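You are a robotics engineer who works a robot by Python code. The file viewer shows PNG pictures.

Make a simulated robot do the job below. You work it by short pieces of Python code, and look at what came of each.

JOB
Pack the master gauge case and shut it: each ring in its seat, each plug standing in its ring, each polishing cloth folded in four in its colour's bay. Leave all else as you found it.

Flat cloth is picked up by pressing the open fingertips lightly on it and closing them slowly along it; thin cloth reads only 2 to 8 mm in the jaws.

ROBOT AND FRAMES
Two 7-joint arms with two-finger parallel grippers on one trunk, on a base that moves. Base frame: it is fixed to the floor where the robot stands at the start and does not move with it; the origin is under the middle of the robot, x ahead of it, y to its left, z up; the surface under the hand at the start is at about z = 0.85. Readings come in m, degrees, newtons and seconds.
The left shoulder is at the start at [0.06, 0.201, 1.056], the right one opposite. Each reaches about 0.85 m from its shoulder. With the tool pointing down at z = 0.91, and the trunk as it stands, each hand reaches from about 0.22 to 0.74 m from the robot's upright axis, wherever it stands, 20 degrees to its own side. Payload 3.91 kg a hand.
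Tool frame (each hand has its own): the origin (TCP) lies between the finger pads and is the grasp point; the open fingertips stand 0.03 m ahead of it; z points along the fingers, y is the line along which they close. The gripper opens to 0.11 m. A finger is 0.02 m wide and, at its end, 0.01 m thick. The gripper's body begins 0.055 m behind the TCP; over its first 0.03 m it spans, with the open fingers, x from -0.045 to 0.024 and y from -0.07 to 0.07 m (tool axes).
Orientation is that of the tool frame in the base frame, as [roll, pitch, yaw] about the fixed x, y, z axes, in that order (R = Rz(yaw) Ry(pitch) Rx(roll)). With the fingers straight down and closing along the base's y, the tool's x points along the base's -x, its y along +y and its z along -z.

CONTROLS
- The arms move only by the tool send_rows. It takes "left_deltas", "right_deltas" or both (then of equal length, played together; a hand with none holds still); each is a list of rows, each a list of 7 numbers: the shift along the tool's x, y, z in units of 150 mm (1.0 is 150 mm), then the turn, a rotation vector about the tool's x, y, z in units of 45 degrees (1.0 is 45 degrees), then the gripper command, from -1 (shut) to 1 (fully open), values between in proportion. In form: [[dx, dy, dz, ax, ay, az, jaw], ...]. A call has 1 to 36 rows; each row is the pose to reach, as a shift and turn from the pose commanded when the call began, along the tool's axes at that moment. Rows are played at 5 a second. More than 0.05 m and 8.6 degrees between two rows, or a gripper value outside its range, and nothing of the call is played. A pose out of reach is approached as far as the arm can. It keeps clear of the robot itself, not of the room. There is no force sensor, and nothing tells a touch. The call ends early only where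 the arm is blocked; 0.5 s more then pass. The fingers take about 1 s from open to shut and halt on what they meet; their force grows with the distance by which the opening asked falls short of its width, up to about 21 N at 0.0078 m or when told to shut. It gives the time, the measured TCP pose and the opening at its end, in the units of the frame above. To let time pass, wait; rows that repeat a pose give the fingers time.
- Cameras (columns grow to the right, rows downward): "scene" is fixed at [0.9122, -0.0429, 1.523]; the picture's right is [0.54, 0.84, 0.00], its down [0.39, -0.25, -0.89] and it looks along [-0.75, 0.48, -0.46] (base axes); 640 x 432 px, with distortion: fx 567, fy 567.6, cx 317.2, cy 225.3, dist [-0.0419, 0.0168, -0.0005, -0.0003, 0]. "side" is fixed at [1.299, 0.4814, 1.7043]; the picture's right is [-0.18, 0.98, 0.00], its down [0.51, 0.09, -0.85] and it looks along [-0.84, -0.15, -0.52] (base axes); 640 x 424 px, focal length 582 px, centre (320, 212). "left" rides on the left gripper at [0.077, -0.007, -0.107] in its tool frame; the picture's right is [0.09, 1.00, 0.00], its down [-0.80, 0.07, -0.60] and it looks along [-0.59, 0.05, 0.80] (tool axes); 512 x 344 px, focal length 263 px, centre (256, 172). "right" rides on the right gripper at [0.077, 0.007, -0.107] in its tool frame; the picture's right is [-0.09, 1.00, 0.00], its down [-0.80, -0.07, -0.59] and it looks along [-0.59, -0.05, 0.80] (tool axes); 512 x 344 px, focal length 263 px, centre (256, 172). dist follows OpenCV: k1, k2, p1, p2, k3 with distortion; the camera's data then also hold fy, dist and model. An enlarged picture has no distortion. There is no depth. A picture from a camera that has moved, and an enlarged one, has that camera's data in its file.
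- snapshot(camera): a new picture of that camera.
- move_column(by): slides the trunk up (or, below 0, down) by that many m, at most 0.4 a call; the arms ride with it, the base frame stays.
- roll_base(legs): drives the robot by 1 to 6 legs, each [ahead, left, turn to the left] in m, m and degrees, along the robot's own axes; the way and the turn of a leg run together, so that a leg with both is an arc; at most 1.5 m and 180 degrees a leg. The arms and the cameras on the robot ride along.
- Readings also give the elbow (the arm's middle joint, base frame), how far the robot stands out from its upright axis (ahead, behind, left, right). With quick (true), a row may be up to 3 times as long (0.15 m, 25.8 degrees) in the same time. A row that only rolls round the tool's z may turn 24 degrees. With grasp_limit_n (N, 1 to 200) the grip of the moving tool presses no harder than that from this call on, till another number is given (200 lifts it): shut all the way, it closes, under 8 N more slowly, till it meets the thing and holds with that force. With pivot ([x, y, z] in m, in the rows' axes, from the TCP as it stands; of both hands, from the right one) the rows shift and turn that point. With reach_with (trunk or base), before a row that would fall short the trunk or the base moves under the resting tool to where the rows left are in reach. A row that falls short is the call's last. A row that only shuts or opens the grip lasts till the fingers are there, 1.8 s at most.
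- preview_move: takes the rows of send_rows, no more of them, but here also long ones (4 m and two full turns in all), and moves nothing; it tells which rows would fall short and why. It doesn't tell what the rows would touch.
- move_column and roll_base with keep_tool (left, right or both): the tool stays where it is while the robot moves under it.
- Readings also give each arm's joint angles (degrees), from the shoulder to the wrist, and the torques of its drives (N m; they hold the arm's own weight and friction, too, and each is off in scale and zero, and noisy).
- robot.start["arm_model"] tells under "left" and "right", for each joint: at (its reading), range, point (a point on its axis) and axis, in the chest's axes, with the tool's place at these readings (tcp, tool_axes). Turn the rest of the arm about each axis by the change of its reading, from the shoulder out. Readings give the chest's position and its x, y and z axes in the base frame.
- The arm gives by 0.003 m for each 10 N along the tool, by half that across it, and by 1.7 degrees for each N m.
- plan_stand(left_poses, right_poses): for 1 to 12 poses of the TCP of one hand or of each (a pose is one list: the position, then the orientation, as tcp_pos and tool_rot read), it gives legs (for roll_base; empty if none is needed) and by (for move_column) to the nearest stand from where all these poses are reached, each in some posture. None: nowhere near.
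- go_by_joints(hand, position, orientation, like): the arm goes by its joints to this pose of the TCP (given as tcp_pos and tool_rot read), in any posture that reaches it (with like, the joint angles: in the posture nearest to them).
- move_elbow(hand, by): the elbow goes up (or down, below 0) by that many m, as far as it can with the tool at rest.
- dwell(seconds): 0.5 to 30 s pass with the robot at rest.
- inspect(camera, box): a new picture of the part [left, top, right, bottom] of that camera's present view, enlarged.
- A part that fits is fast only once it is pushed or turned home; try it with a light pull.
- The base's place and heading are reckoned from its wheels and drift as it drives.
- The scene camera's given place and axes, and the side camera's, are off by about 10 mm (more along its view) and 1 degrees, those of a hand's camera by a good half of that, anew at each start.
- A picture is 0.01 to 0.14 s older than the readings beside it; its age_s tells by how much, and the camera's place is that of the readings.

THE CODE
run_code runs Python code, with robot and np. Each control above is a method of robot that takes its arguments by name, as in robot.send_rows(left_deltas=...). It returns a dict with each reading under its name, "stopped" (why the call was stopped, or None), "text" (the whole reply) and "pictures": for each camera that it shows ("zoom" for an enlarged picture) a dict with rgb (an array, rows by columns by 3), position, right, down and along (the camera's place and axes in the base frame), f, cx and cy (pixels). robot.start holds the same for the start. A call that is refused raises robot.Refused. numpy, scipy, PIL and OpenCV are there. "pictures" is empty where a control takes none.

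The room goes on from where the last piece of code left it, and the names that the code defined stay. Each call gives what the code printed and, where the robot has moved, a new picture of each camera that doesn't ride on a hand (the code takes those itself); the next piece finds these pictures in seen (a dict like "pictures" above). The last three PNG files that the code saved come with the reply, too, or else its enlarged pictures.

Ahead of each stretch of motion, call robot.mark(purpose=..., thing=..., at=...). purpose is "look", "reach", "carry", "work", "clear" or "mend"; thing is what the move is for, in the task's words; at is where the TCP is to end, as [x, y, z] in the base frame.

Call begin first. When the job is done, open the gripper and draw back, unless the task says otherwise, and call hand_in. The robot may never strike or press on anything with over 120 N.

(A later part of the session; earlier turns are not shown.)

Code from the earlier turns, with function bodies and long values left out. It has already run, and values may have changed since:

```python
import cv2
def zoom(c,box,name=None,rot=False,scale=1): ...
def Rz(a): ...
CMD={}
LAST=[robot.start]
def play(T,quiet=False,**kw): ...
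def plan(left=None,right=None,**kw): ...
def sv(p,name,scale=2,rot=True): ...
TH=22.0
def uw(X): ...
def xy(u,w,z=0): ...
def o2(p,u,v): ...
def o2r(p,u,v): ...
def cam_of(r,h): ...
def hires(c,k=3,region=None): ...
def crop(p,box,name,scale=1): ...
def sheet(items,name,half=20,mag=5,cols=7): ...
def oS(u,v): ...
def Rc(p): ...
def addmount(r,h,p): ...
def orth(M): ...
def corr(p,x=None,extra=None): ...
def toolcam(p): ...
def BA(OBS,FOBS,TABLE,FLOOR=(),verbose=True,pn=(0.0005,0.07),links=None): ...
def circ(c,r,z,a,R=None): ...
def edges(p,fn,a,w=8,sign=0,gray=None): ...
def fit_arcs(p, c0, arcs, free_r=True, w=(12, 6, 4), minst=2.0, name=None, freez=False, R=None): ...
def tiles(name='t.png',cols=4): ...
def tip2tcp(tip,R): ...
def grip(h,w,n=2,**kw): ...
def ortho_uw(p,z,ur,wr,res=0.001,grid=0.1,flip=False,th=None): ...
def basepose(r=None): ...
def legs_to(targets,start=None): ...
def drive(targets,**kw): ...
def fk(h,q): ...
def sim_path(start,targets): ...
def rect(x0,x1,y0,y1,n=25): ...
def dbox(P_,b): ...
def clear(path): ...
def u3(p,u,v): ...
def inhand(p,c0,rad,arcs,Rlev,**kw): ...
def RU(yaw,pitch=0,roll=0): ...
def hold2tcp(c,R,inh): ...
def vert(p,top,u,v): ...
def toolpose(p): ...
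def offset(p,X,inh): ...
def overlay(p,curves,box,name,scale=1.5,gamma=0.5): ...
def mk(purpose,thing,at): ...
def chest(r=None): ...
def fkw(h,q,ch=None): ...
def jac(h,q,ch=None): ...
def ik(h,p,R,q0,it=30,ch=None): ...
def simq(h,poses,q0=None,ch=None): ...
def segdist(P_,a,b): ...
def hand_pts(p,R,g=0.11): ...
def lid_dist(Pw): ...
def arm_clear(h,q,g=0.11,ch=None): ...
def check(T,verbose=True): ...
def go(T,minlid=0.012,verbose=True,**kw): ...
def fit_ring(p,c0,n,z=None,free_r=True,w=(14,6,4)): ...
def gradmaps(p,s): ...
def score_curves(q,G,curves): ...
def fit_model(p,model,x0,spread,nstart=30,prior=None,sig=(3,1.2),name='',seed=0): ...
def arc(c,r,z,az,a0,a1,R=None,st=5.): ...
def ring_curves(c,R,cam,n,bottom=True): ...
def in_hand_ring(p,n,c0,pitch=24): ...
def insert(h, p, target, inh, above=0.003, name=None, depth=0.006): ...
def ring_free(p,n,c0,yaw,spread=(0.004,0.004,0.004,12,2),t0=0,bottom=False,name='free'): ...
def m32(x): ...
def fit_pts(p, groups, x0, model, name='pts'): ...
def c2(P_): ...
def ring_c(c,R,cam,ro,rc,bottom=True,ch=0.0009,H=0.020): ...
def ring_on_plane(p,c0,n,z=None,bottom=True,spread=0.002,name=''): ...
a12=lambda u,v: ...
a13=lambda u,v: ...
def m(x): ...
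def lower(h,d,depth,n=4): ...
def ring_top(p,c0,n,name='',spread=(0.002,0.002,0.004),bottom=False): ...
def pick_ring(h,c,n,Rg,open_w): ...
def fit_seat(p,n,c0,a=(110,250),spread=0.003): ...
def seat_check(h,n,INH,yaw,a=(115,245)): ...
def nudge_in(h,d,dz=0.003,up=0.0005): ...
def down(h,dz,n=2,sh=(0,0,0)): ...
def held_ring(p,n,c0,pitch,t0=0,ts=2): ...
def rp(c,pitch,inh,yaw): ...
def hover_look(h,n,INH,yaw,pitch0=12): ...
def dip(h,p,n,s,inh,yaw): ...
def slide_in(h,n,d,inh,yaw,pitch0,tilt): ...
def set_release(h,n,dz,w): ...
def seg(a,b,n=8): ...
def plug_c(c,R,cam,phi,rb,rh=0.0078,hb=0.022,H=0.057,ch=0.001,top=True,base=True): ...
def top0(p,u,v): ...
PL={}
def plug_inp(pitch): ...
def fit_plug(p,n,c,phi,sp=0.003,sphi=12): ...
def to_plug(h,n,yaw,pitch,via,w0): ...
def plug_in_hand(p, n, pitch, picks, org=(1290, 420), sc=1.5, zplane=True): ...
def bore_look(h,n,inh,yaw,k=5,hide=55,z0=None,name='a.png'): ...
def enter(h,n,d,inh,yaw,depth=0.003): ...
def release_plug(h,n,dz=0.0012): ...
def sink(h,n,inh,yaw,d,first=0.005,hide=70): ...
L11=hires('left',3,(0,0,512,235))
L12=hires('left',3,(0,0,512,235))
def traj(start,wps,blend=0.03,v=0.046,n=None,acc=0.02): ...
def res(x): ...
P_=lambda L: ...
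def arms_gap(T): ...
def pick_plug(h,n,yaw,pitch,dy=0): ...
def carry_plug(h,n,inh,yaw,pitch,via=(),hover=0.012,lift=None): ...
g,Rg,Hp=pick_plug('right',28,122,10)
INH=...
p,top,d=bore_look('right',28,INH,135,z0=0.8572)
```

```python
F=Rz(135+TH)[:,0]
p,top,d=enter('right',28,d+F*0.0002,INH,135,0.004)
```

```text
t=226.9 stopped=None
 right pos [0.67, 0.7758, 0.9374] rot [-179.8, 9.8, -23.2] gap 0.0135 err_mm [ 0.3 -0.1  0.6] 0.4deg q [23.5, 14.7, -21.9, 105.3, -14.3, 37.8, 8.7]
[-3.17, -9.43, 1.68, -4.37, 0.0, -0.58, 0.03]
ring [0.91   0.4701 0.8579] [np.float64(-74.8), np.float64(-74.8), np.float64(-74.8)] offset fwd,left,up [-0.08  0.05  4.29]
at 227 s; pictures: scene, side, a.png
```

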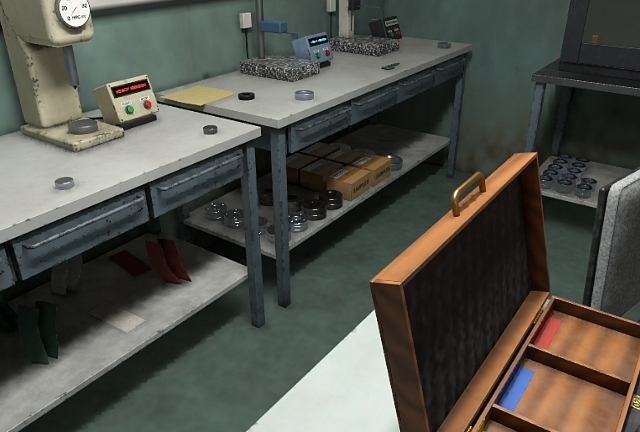

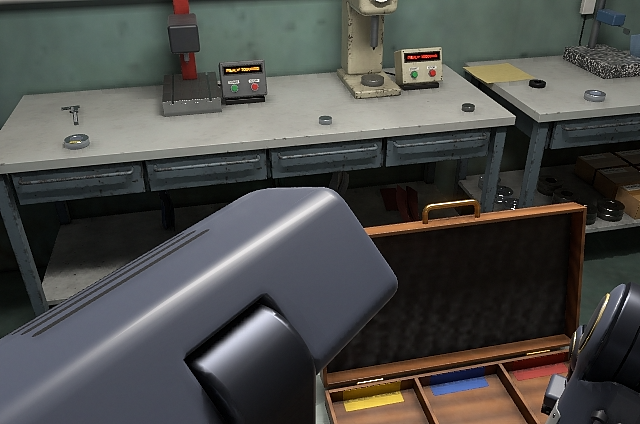

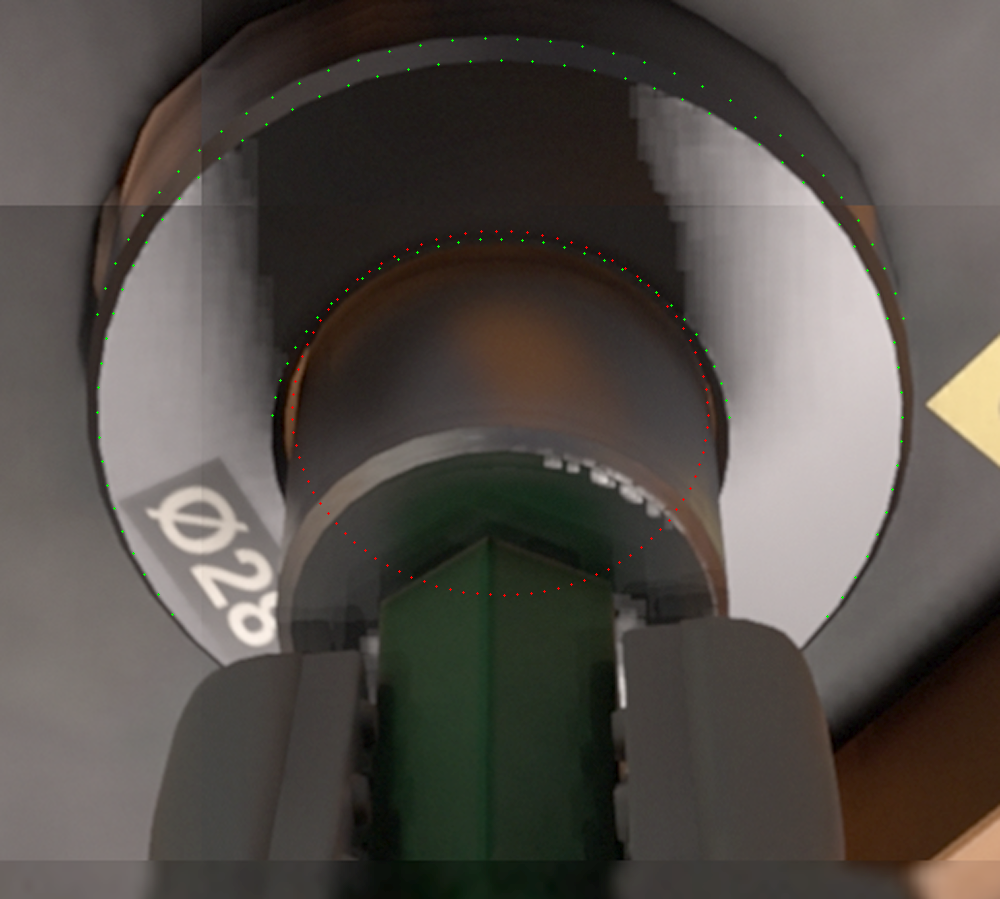

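```python
p,top,d=sink('right',28,INH,135,d)
```

```text
t=227.8 stopped=None
 right pos [0.6697, 0.7748, 0.9326] rot [-179.8, 9.9, -23.2] gap 0.0135 err_mm [ 0.  -1.1  0.8] 0.3deg q [23.7, 15.3, -21.9, 105.6, -14.3, 36.8, 8.7]
moved 4.8 [-3.54, -9.26, 1.3, -4.12, -0.01, -0.45, 0.02]
t=228.9 stopped=None
 right pos [0.6704, 0.7759, 0.9238] rot [-179.8, 10.1, -23.3] gap 0.0135 err_mm [0.7 0.  3. ] 0.4deg q [24.5, 16.5, -21.8, 106.0, -13.7, 34.9, 8.1]
[-3.54, -7.76, 1.38, -3.48, 0.12, -0.35, 0.03]
ring [0.9111 0.47   0.8572] [np.float64(-66.8), np.float64(-66.8), np.float64(-66.8)] offset fwd,left,up [ 0.21  0.37 19.13]
at 229 s; pictures: scene, side, a.png
```

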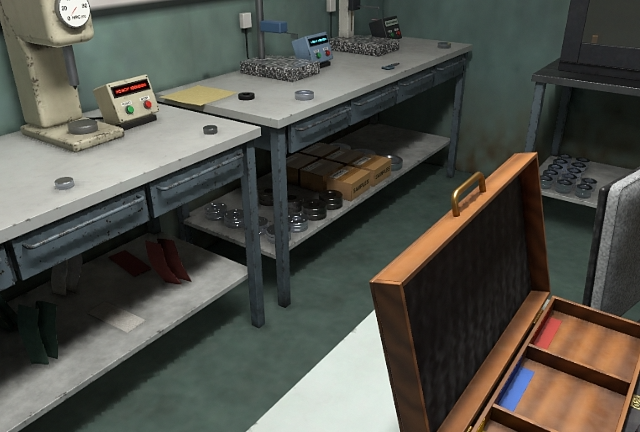

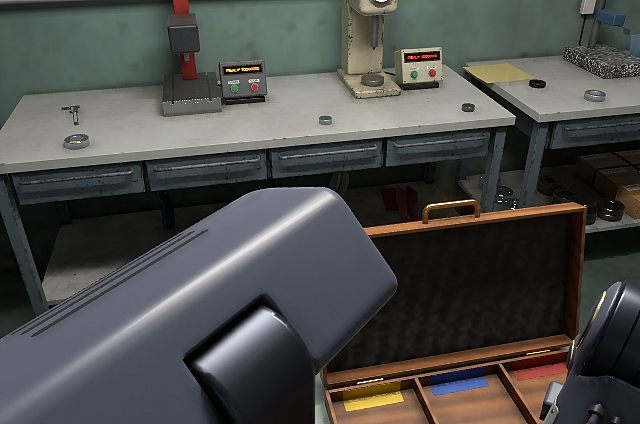

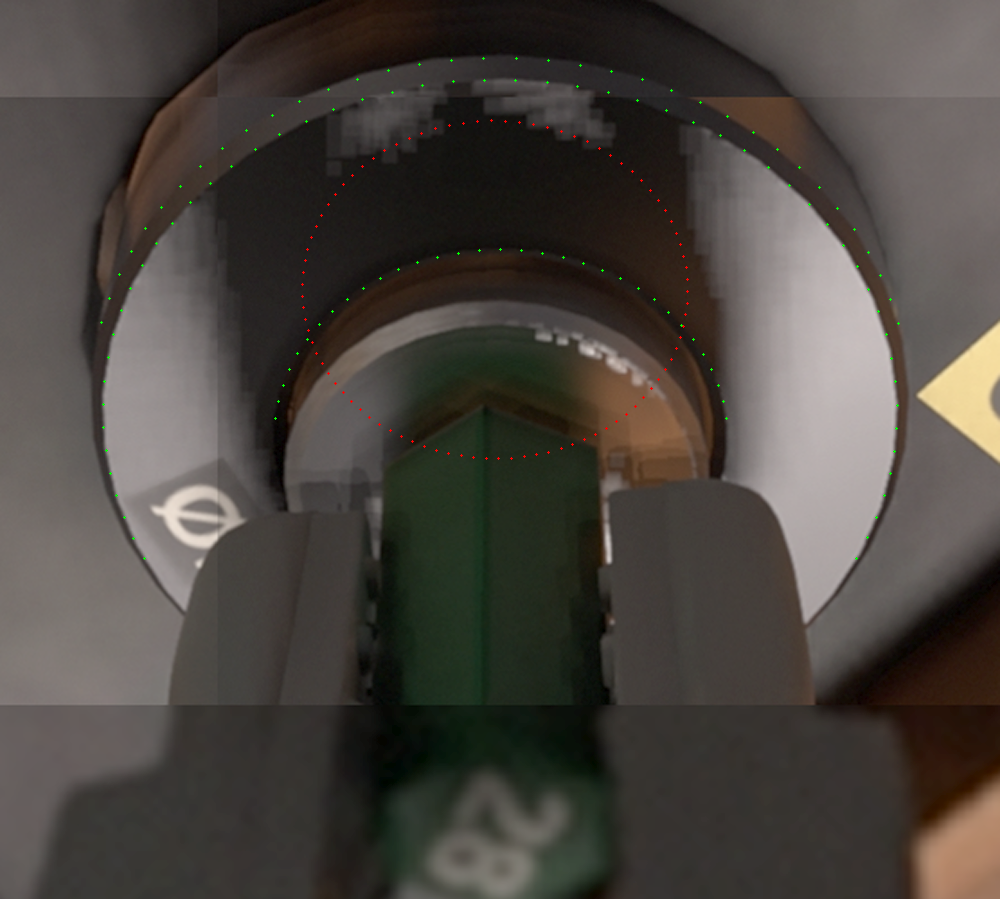

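```python
r=release_plug('right',28,0.0)
L13=hires('left',3,(0,0,512,235))
sv(L13,'a.png',1.0,rot=True)
im=ortho_uw(L11,0.851,(0.55,1.05),(-0.8,0.2),0.0008,0.1)
print(type(im), getattr(im,'size',None))
from PIL import Image
(im if hasattr(im,'save') else Image.fromarray(im)).save('b.png')
sv(L12,'c.png',1.0,rot=True)
```

```text
t=230.0 stopped=None
 right pos [0.6703, 0.7752, 0.9211] rot [-179.8, 9.8, -23.2] gap 0.0283 err_mm [ 0.6 -0.7  0.3] 0.4deg q [24.7, 16.6, -21.7, 106.2, -13.5, 34.6, 7.7]
<class 'numpy.ndarray'> 2343750
at 230 s; pictures: scene, side, a.png, b.png, c.png
```

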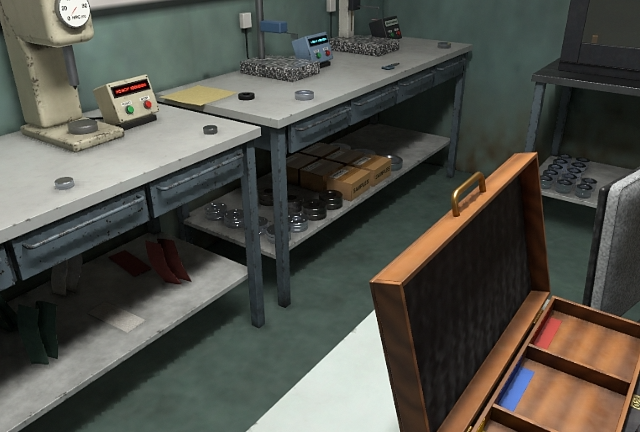

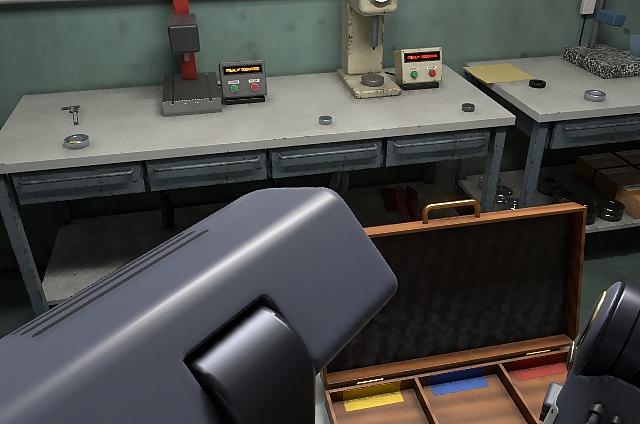

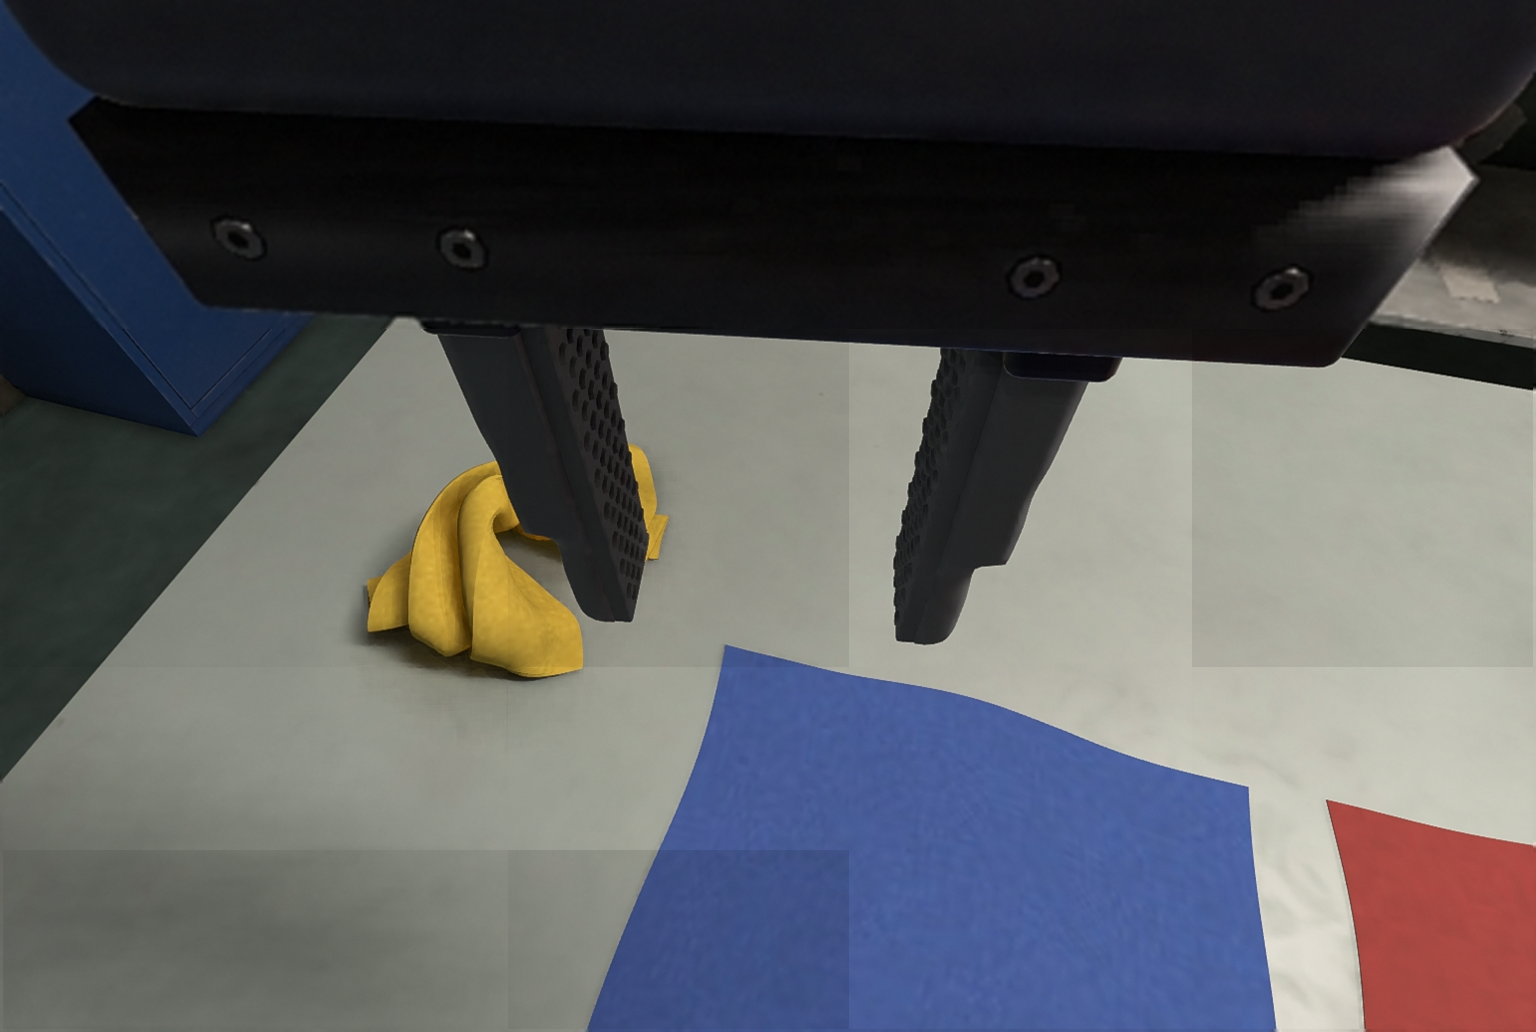

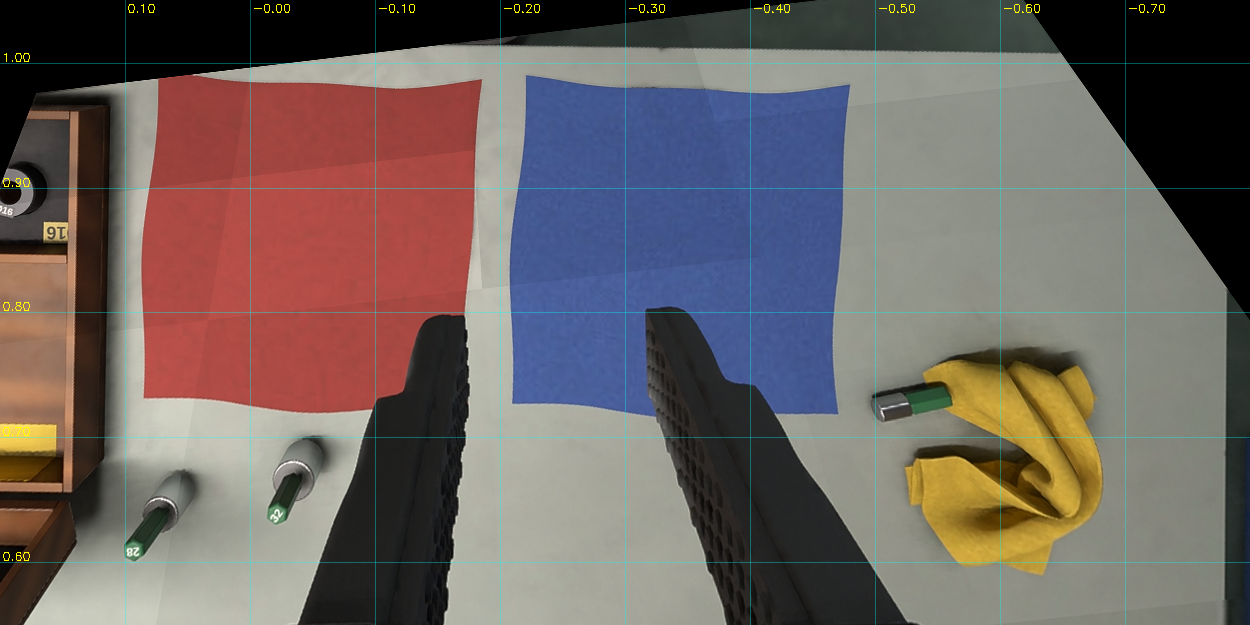

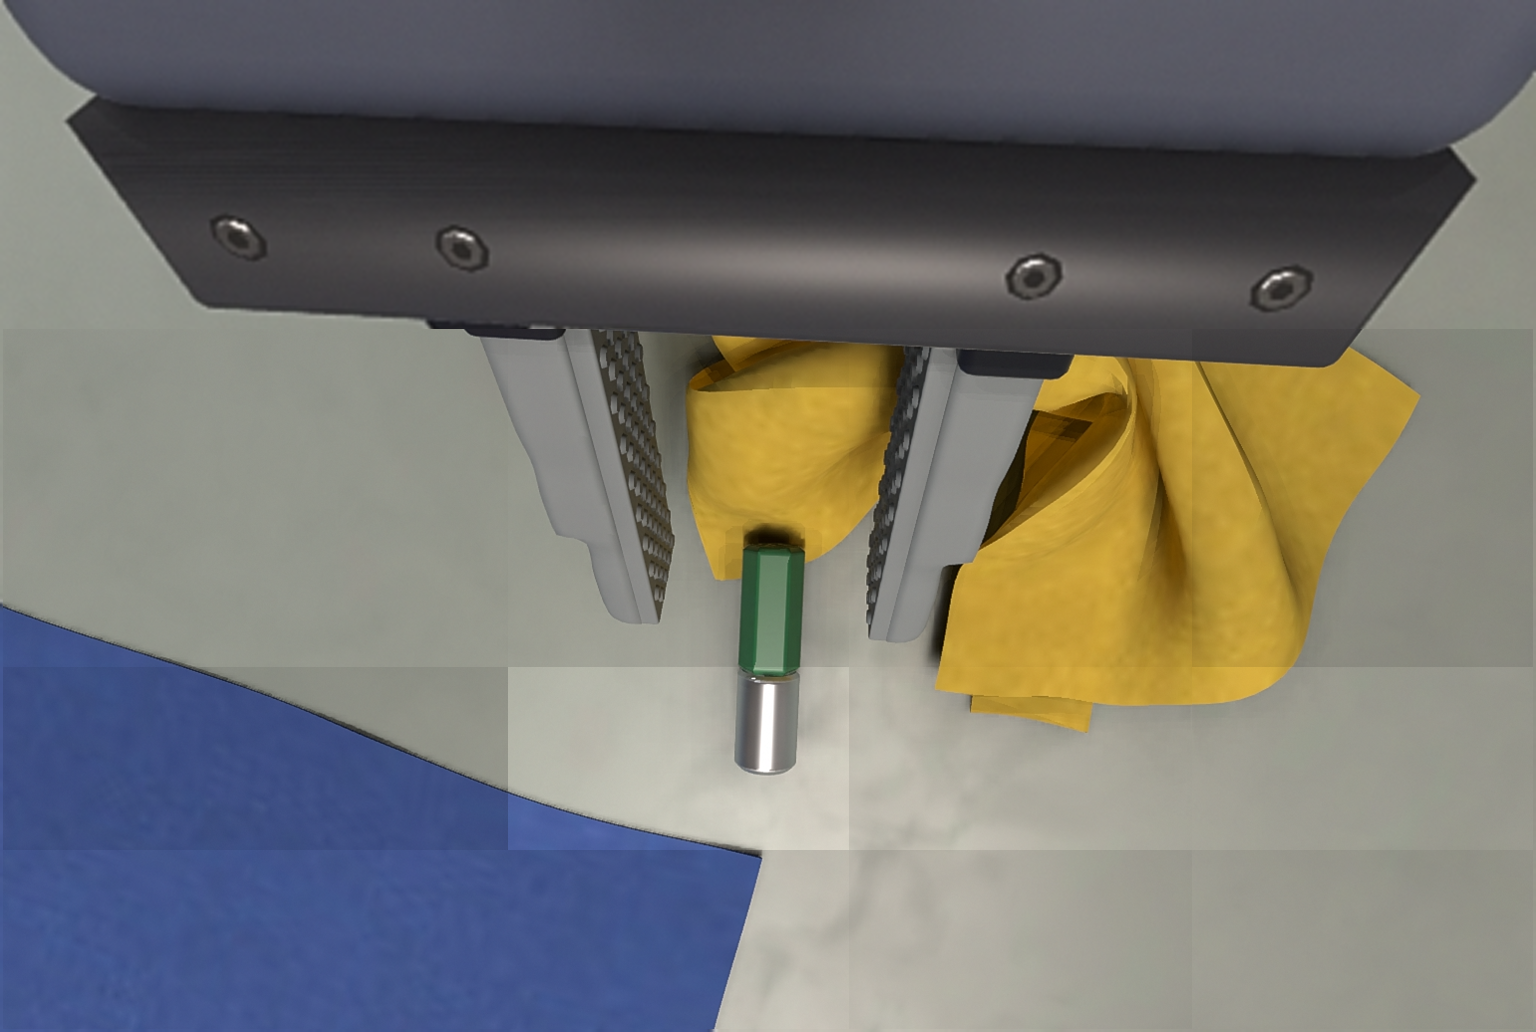

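```python
p0,R0,_=CMD['right']
def tipz(u,w,z): return xy(u,w,z+0.03)
Wr=[(p0+[0,0,0.09],R0,0.028,0.7),(xy(0.88,0.25,1.03),RU(205,0),0.04),(xy(0.93,0.08,1.0),RU(270,0),0.04),(xy(0.962,0.048,0.95),RU(270,0),0.04,0.7)]
Wl=[(xy(0.87,-0.27,1.05),RU(120,0),0.04),(xy(0.957,-0.16,0.95),RU(90,0),0.04,0.7)]
T=plan(left=Wl,right=Wr,blend=0.05); check(T); print(arms_gap(T))
T2=plan(left=Wl+[(xy(0.957,-0.16,0.88),RU(90,0),0.04),(xy(0.86,-0.15,0.98),RU(90,0),0),(xy(0.76,-0.15,0.89),RU(90,0),0)],right=Wr+[(xy(0.962,0.048,0.88),RU(270,0),0.04),(xy(0.86,0.058,0.98),RU(270,0),0),(xy(0.76,0.058,0.89),RU(270,0),0)],blend=0.03); check(T2); print(arms_gap(T2))
print(LAST[0]['text'])
```

```text
left end q [ -5.  16.  23. 133. -33.  48. -35.] margins [114.  90. 124.  19. 131.  33. 131.] lid 0.332 elbow [ 1.09 -0.35  1.36] maxstep 4
right end q [-18.  19.  15. 131. -30.  47. -35.] margins [105.  87. 125.  21. 134.  52. 126.] lid 0.184 elbow [1.09 0.24 1.37] maxstep 6
23 rows: every row is in reach
0.09805389118478008
left end q [ -1.  45.  17.  96. -41.  53. -47.] margins [114.  73. 124.  17. 120.  33. 125.] lid 0.224 elbow [ 0.94 -0.32  1.28] maxstep 8
right end q [ -8.  46.  10.  94. -35.  52. -52.] margins [105.  72. 125.  19. 125.  51. 120.] lid 0.043 elbow [0.95 0.21 1.29] maxstep 9
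31 rows: every row is in reach
0.0979858711960839
clock: 230.0
left_tcp_pos: [0.9194, -0.0818, 1.1215]
left_tool_rot: [180.0, 0.2, 32.1]
left_finger_gap: 0.0496
left_joint angles: [14.6, 8.9, 2.9, 84.5, -20.2, 82.7, 1.6]
left_joint torques: [-2.85, -6.29, 2.96, -4.76, -0.1, -0.02, 0.0]
left_elbow: [1.1864, 0.0747, 1.3651]
right_tcp_pos: [0.6703, 0.7752, 0.9211]
right_tool_rot: [-179.8, 9.8, -23.2]
right_finger_gap: 0.0283
right_joint angles: [24.7, 16.6, -21.7, 106.2, -13.5, 34.6, 7.7]
right_joint torques: [-2.81, -9.46, 1.42, -4.04, 0.03, -0.35, -0.04]
right_elbow: [0.9147, 0.6979, 1.3468]
right joints allow a turn about the tool's z of: [230.0, -200.0]
trunk travel left (down, up): [-0.5, 0.09]
robot x, y, heading: [1.1771, 0.4257, -159.5]
stands out: [0.465, 0.287, 0.441, 0.559]
chest position: [1.1742, 0.4217, 1.0557]
chest axes: [[-0.9358, -0.3525, -0.0014], [0.3525, -0.9358, 0.0002], [-0.0013, -0.0003, 1.0]]
at 230 s; pictures: scene, side
```

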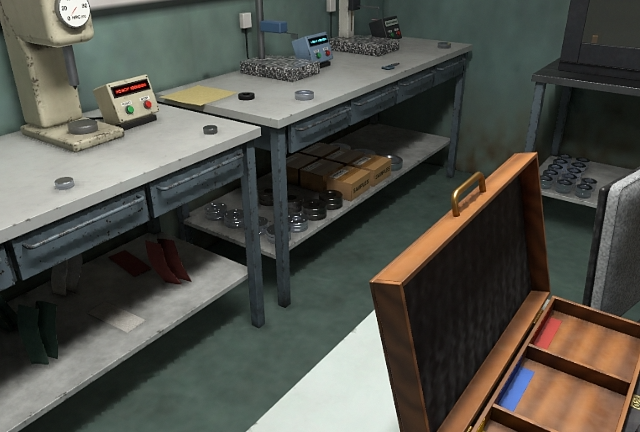

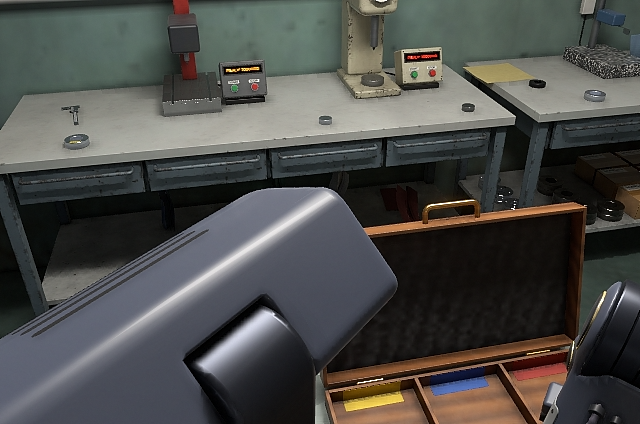

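```python
mk('reach','red polishing cloth',xy(0.962,0.048,0.88))
r=go(T,verbose=False)
A_L=hires('left',3,(0,0,512,235)); A_R=hires('right',3,(0,0,512,235))
def orth(ps,z,ur,wr,res=0.0005,grid=0.05,name='a.png',marks=()):
    ims=[]
    for p in ps:
        im=ortho_uw(p,z-(0.0015 if p['cam']=='left' else 0),ur,wr,res,grid).copy()
        for (u,w,c) in marks:
            cv2.drawMarker(im,(int(round((wr[1]-w)/res)),int(round((ur[1]-u)/res))),c,cv2.MARKER_CROSS,12,1)
        ims.append(im)
    Image.fromarray(np.hstack(ims)).save(name)
import cv2
orth([A_L,A_R],0.852,(0.70,1.04),(-0.23,0.13),0.0005)
sv(A_L,'b.png',0.7,rot=True); sv(A_R,'c.png',0.7,rot=True)
```

```text
t=235.6 stopped=None
 left pos [0.9467, 0.2091, 0.9499] rot [-179.6, -0.1, -68.0] gap 0.0396 err_mm [-0.6 -1.  -0.1] 0.4deg q [-6.0, 15.5, 22.6, 132.5, -32.3, 48.2, -35.3]
 right pos [0.8747, 0.4037, 0.9502] rot [179.7, 0.2, 112.0] gap 0.0407 err_mm [ 0.7 -1.2  0.2] 0.4deg q [-18.3, 18.3, 14.9, 130.6, -29.5, 47.2, -35.2]
at 236 s; pictures: scene, side, a.png, b.png, c.png
```

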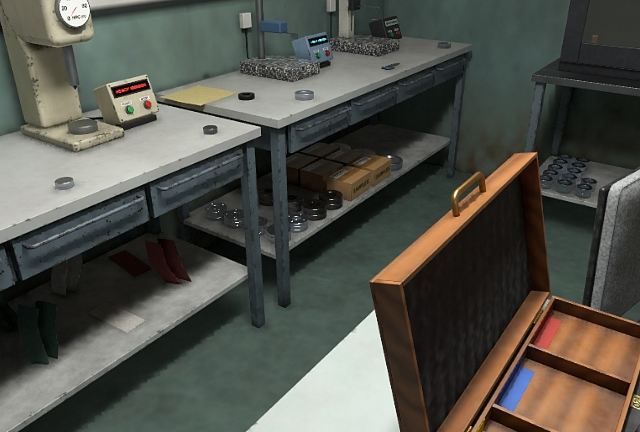

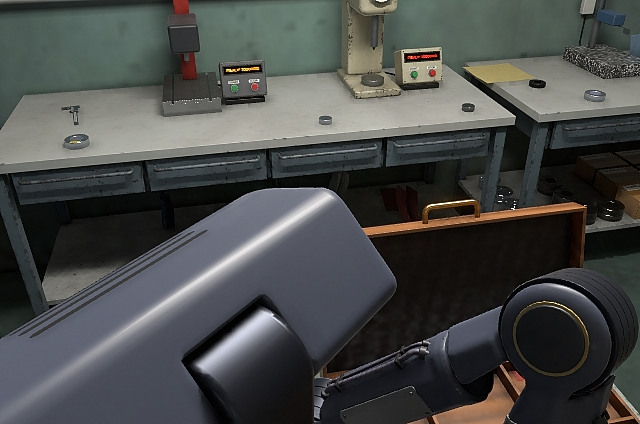

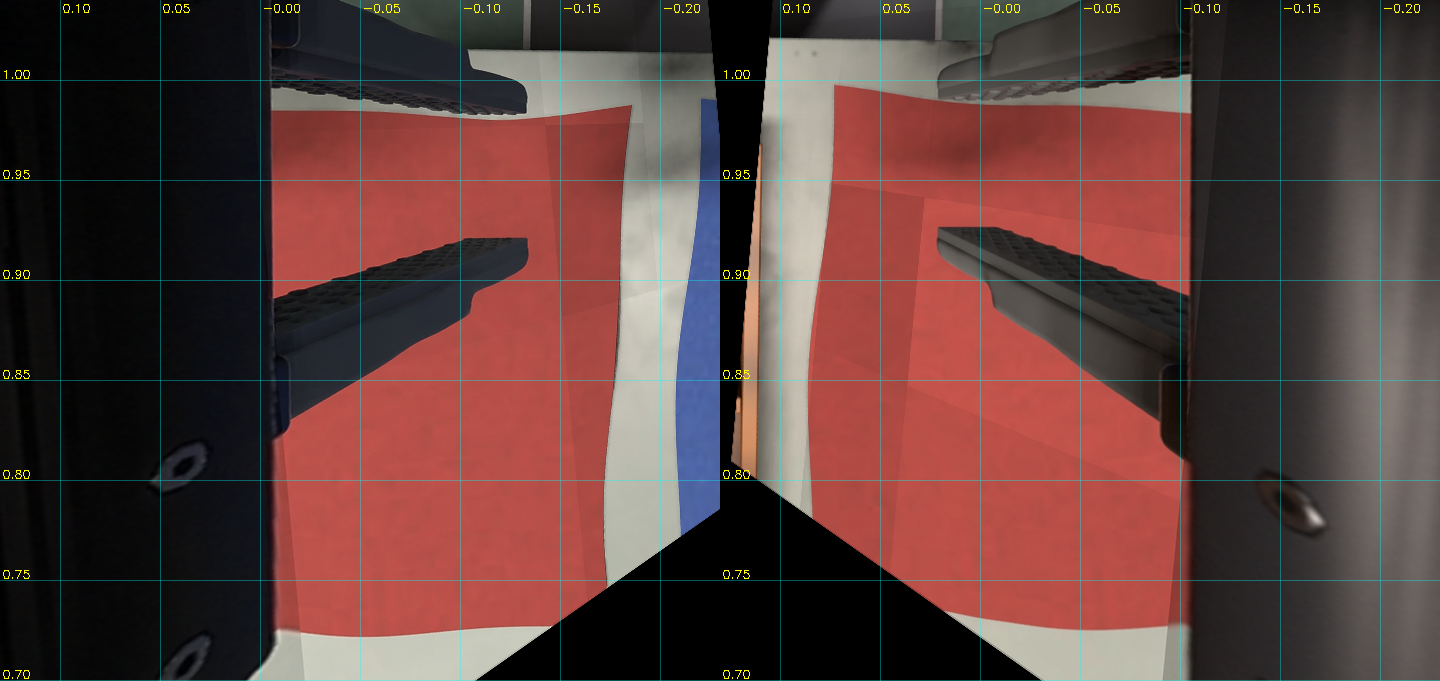

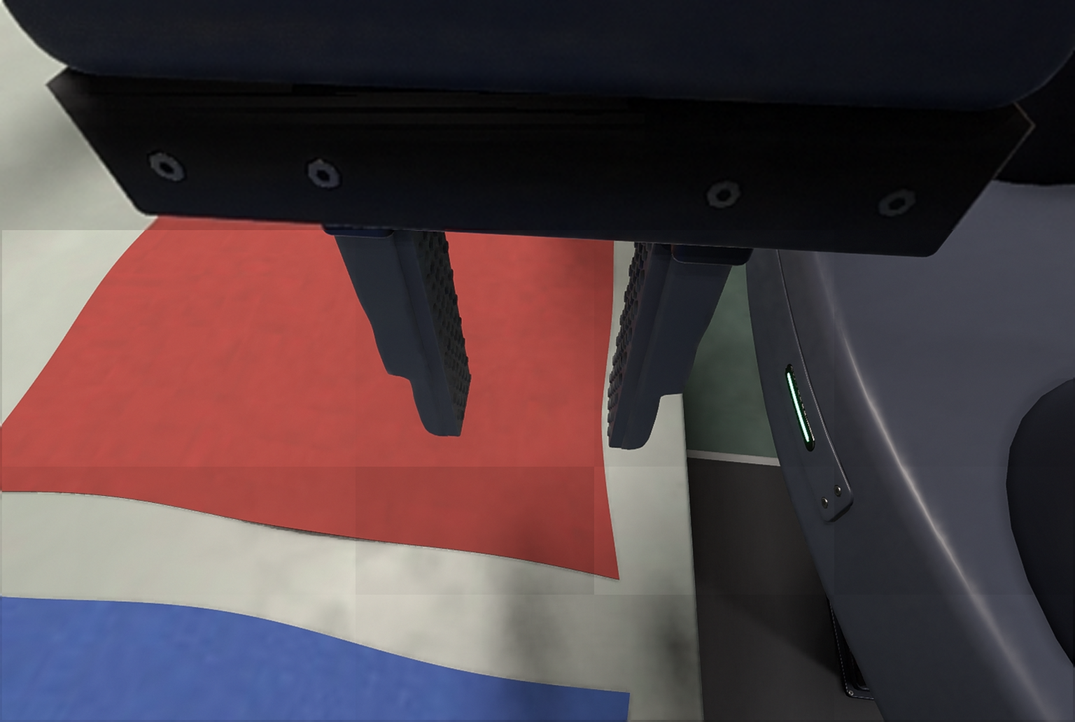

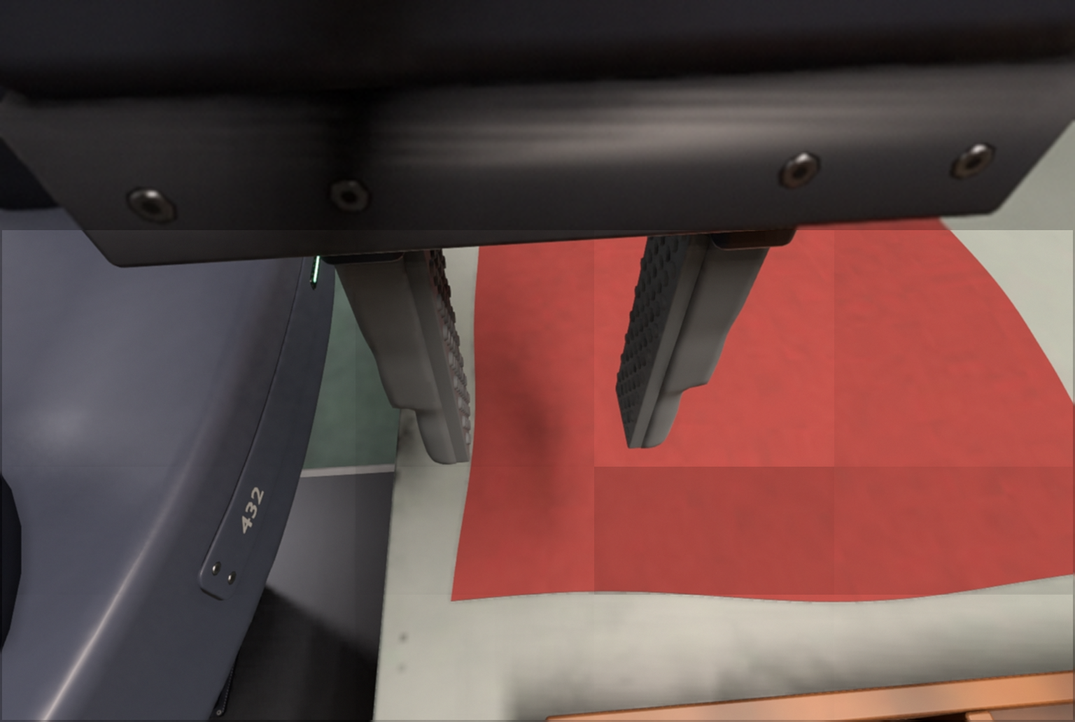

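```python
PLf=xy(0.957,-0.160,0.8795); PRt=xy(0.967,0.048,0.8795)
tq0={h:np.array(LAST[0][h+'_joint torques']) for h in ('left','right')}
T=plan(left=[(PLf+[0,0,0.012],RU(90),0.04,0.6),(PLf,RU(90),0.04,0.12)],right=[(PRt+[0,0,0.012],RU(270),0.04,0.6),(PRt,RU(270),0.04,0.12)],blend=0.005)
r=go(T,verbose=False)
for h in ('left','right'): print(h,tq0[h],r[h+'_joint torques'])
def two(name='a.png',box=(150,40,362,200),sc=1.4):
    ims=[]
    for h in ('left','right'):
        z=zoom(h,list(box)); ims.append(z['rgb'][::-1,::-1])
    im=Image.fromarray(np.hstack(ims)); im=im.resize((int(im.width*sc),int(im.height*sc)),Image.LANCZOS); im.save(name)
two()
```

```text
Traceback (most recent call last):
  File "code37", line 25, in simq
    for p,R,_ in poses: q,e=ik(h,p,R,q,ch=ch); out.append(q.copy())
                            ~~^^^^^^^^^^^^^^^
  File "code37", line 19, in ik
    J,pp,RR=jac(h,q,ch); e=np.r_[p-pp,Rot.from_matrix(R@RR.T).as_rotvec()]
            ~~~^^^^^^^^
  File "code37", line 9, in jac
    cp,ca=ch or chest(); m=AM[h]; R=np.eye(3); t=np.zeros(3); A=[];Pt=[]
                ~~~~~^^
  File "code37", line 5, in chest
    r=r or LAST[0]; return np.array(r['chest position']),orth(np.array(r['chest axes']).T)
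                                                         ~~~~^^^^^^^^^^^^^^^^^^^^^^^^^^^^^
TypeError: orth() missing 3 required positional arguments: 'z', 'ur', and 'wr'
at 236 s; pictures: none, as the robot has not moved
```

```python
oview=orth
def orth(M):
    U_,_,Vt_=np.linalg.svd(np.array(M,float)); return U_@Vt_
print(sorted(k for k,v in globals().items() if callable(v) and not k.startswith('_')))
r=go(T,verbose=False)
for h in ('left','right'): print(h,tq0[h],r[h+'_joint torques'])
def both(name='a.png',box=(150,40,362,200),sc=1.4):
    ims=[]
    for h in ('left','right'):
        z=zoom(h,list(box)); ims.append(z['rgb'][::-1,::-1])
    im=Image.fromarray(np.hstack(ims)); im=im.resize((int(im.width*sc),int(im.height*sc)),Image.LANCZOS); im.save(name)
both()
```

```text
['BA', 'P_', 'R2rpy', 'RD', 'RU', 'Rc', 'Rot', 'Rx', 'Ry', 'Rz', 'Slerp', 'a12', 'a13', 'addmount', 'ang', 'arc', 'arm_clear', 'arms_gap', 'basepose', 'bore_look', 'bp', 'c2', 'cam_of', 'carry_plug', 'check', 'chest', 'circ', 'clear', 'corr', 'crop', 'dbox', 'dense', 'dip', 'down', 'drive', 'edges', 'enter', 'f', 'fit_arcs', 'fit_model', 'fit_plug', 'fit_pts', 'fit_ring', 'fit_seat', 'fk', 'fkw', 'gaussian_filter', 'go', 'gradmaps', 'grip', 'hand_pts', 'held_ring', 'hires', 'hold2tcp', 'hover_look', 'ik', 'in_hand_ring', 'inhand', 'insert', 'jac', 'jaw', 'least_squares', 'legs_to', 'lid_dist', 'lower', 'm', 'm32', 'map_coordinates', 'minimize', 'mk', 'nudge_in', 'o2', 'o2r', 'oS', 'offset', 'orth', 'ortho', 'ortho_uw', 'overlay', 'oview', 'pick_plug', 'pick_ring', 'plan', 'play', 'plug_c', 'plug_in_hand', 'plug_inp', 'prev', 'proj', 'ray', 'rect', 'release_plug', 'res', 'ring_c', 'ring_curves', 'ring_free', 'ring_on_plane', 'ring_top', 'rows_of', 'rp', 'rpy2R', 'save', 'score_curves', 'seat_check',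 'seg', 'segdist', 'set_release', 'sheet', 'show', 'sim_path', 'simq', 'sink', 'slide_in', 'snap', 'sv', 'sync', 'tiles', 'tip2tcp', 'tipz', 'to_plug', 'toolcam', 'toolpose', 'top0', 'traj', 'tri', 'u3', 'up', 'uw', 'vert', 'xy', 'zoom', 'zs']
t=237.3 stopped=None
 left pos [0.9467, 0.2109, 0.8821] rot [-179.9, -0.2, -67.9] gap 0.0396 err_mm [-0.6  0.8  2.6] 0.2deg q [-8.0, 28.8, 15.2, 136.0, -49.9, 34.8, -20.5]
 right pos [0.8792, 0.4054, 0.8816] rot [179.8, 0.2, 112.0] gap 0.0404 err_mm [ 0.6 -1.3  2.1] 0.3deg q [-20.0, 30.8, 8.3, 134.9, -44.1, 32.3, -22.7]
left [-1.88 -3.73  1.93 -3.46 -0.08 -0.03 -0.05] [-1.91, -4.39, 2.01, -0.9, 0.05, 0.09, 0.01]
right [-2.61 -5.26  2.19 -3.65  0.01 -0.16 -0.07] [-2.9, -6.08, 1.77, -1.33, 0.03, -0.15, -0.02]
at 237 s; pictures: scene, side, a.png
```

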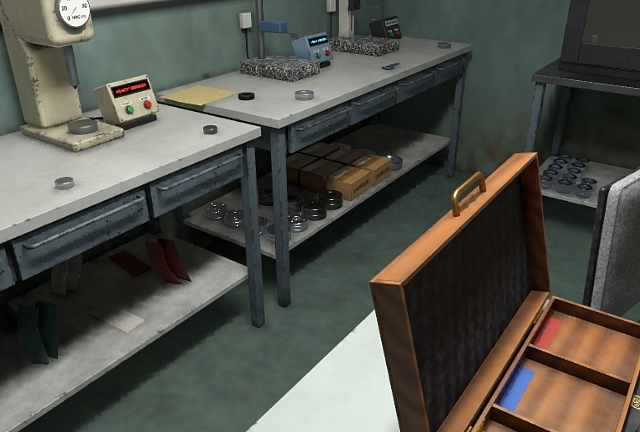

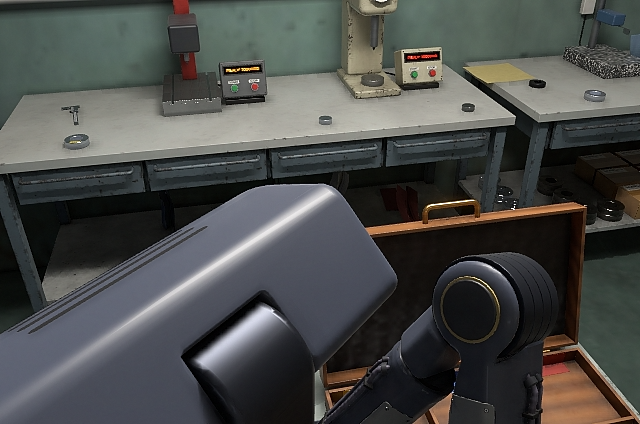

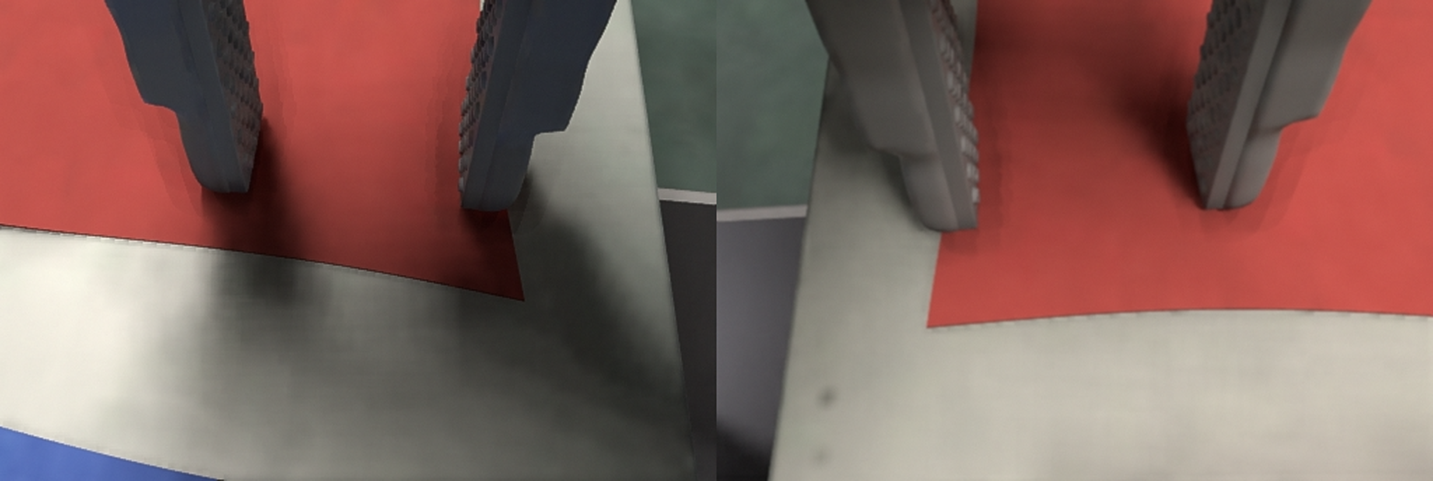

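```python
def pinch(hs,step=0.004,**kw):
    T={}
    for h in hs:
        p,R,g=CMD[h]; n=int(g/step+1e-6); T[h]=[(p,R,g*(1-i/n)) for i in range(1,n+1)]+[(p,R,0.0)]
    r=play(T,**kw)
    for h in hs: print(h,r[h+'_joint torques'])
    return r
r=pinch(['left','right'])
both()
```

```text
t=241.9 stopped=None
 left pos [0.9459, 0.211, 0.8813] rot [-180.0, 0.5, -68.2] gap 0.0016 err_mm [-1.4  0.9  1.8] 0.5deg q [-7.6, 28.6, 15.4, 136.0, -49.7, 34.4, -21.2]
 right pos [0.8788, 0.4048, 0.8818] rot [-179.9, 0.1, 112.0] gap 0.0020 err_mm [ 0.2 -1.9  2.3] 0.1deg q [-20.2, 30.8, 8.3, 134.7, -44.1, 32.3, -22.4]
left [-1.62, -3.88, 0.57, -0.95, -0.2, 0.56, -0.02]
right [-2.37, -5.81, 0.98, -0.47, 0.01, 0.37, -0.01]
at 242 s; pictures: scene, side, a.png
```

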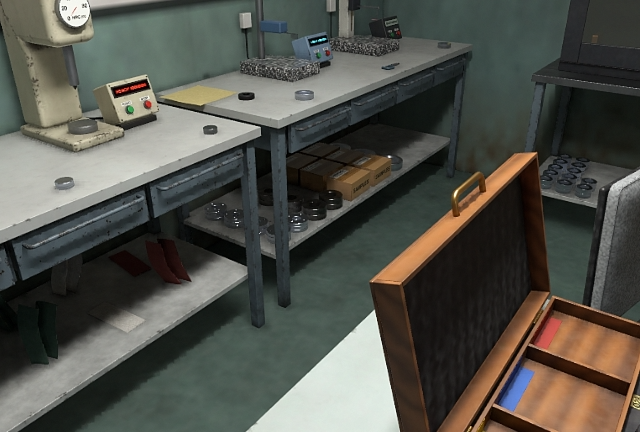

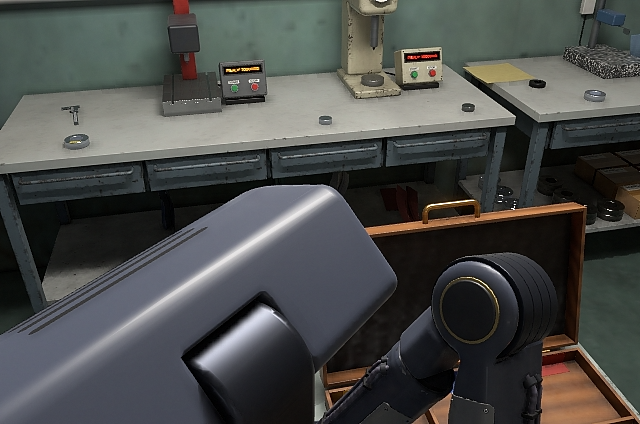

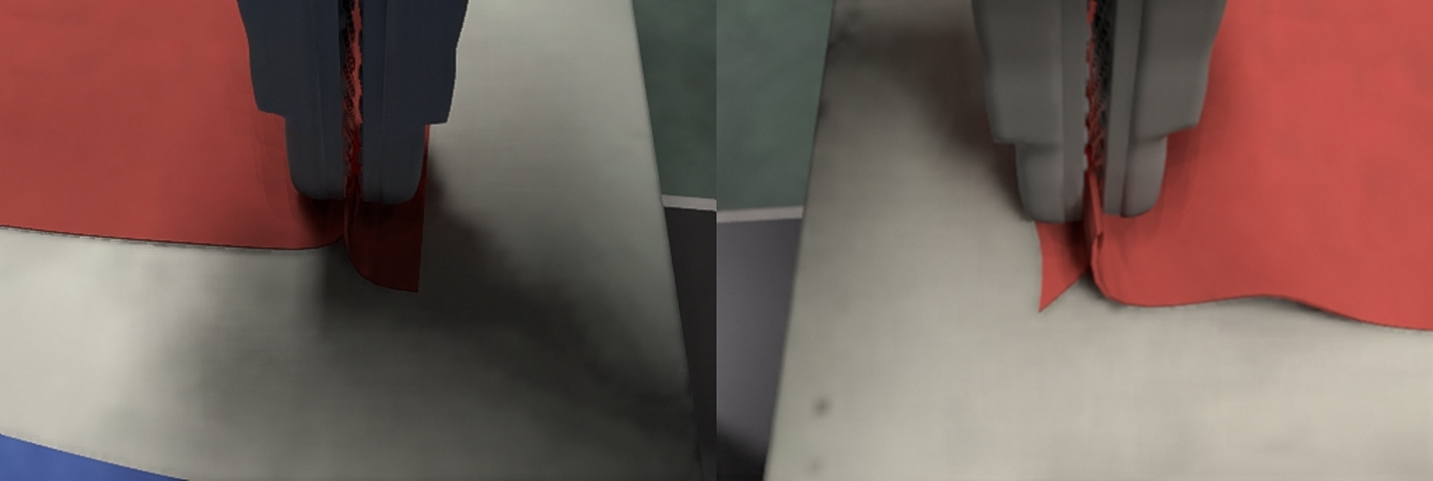

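```python
def arcpts(a,b,H,th0,th1,n=6):
    # half ellipse from a to b (TCP), extra height H
    out=[]
    for t in np.linspace(th0,th1,n+1)[1:]:
        f=(1-np.cos(np.radians(t)))/2; f=0.6*f+0.4*t/180
        out.append(a+(b-a)*f+[0,0,H*np.sin(np.radians(t))])
    return out
aL=CMD['left'][0].copy(); aR=CMD['right'][0].copy()
bL=xy(0.791,-0.149,0.888); bR=xy(0.799,0.058,0.888)
mk('work','red polishing cloth',bR)
T=plan(left=[(p,RU(90),0,0.45) for p in arcpts(aL,bL,0.072,0,135)],right=[(p,RU(270),0,0.45) for p in arcpts(aR,bR,0.072,0,135)],blend=0.01)
r=go(T,verbose=False)
A_L=hires('left',3,(0,0,512,235)); A_R=hires('right',3,(0,0,512,235))
oview([A_L,A_R],0.852,(0.68,1.02),(-0.23,0.13),0.0005)
sv(A_L,'b.png',0.7,rot=True); sv(A_R,'c.png',0.7,rot=True)
print(uw(CMD['left'][0]),uw(CMD['right'][0]))
```

```text
t=244.3 stopped=None
 left pos [0.8184, 0.1689, 0.9371] rot [-179.9, 0.4, -68.2] gap 0.0016 err_mm [-0.5  1.  -0.2] 0.5deg q [-1.8, 32.8, 20.0, 108.3, -37.1, 54.0, -43.6]
 right pos [0.7501, 0.3609, 0.9375] rot [179.9, 0.0, 112.0] gap 0.0020 err_mm [ 1.  -2.3  0.2] 0.1deg q [-10.2, 33.3, 12.9, 107.7, -33.0, 52.5, -46.5]
[ 0.8222 -0.1511  0.9373] [0.8306 0.0561 0.9373]
at 245 s; pictures: scene, side, a.png, b.png, c.png
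```

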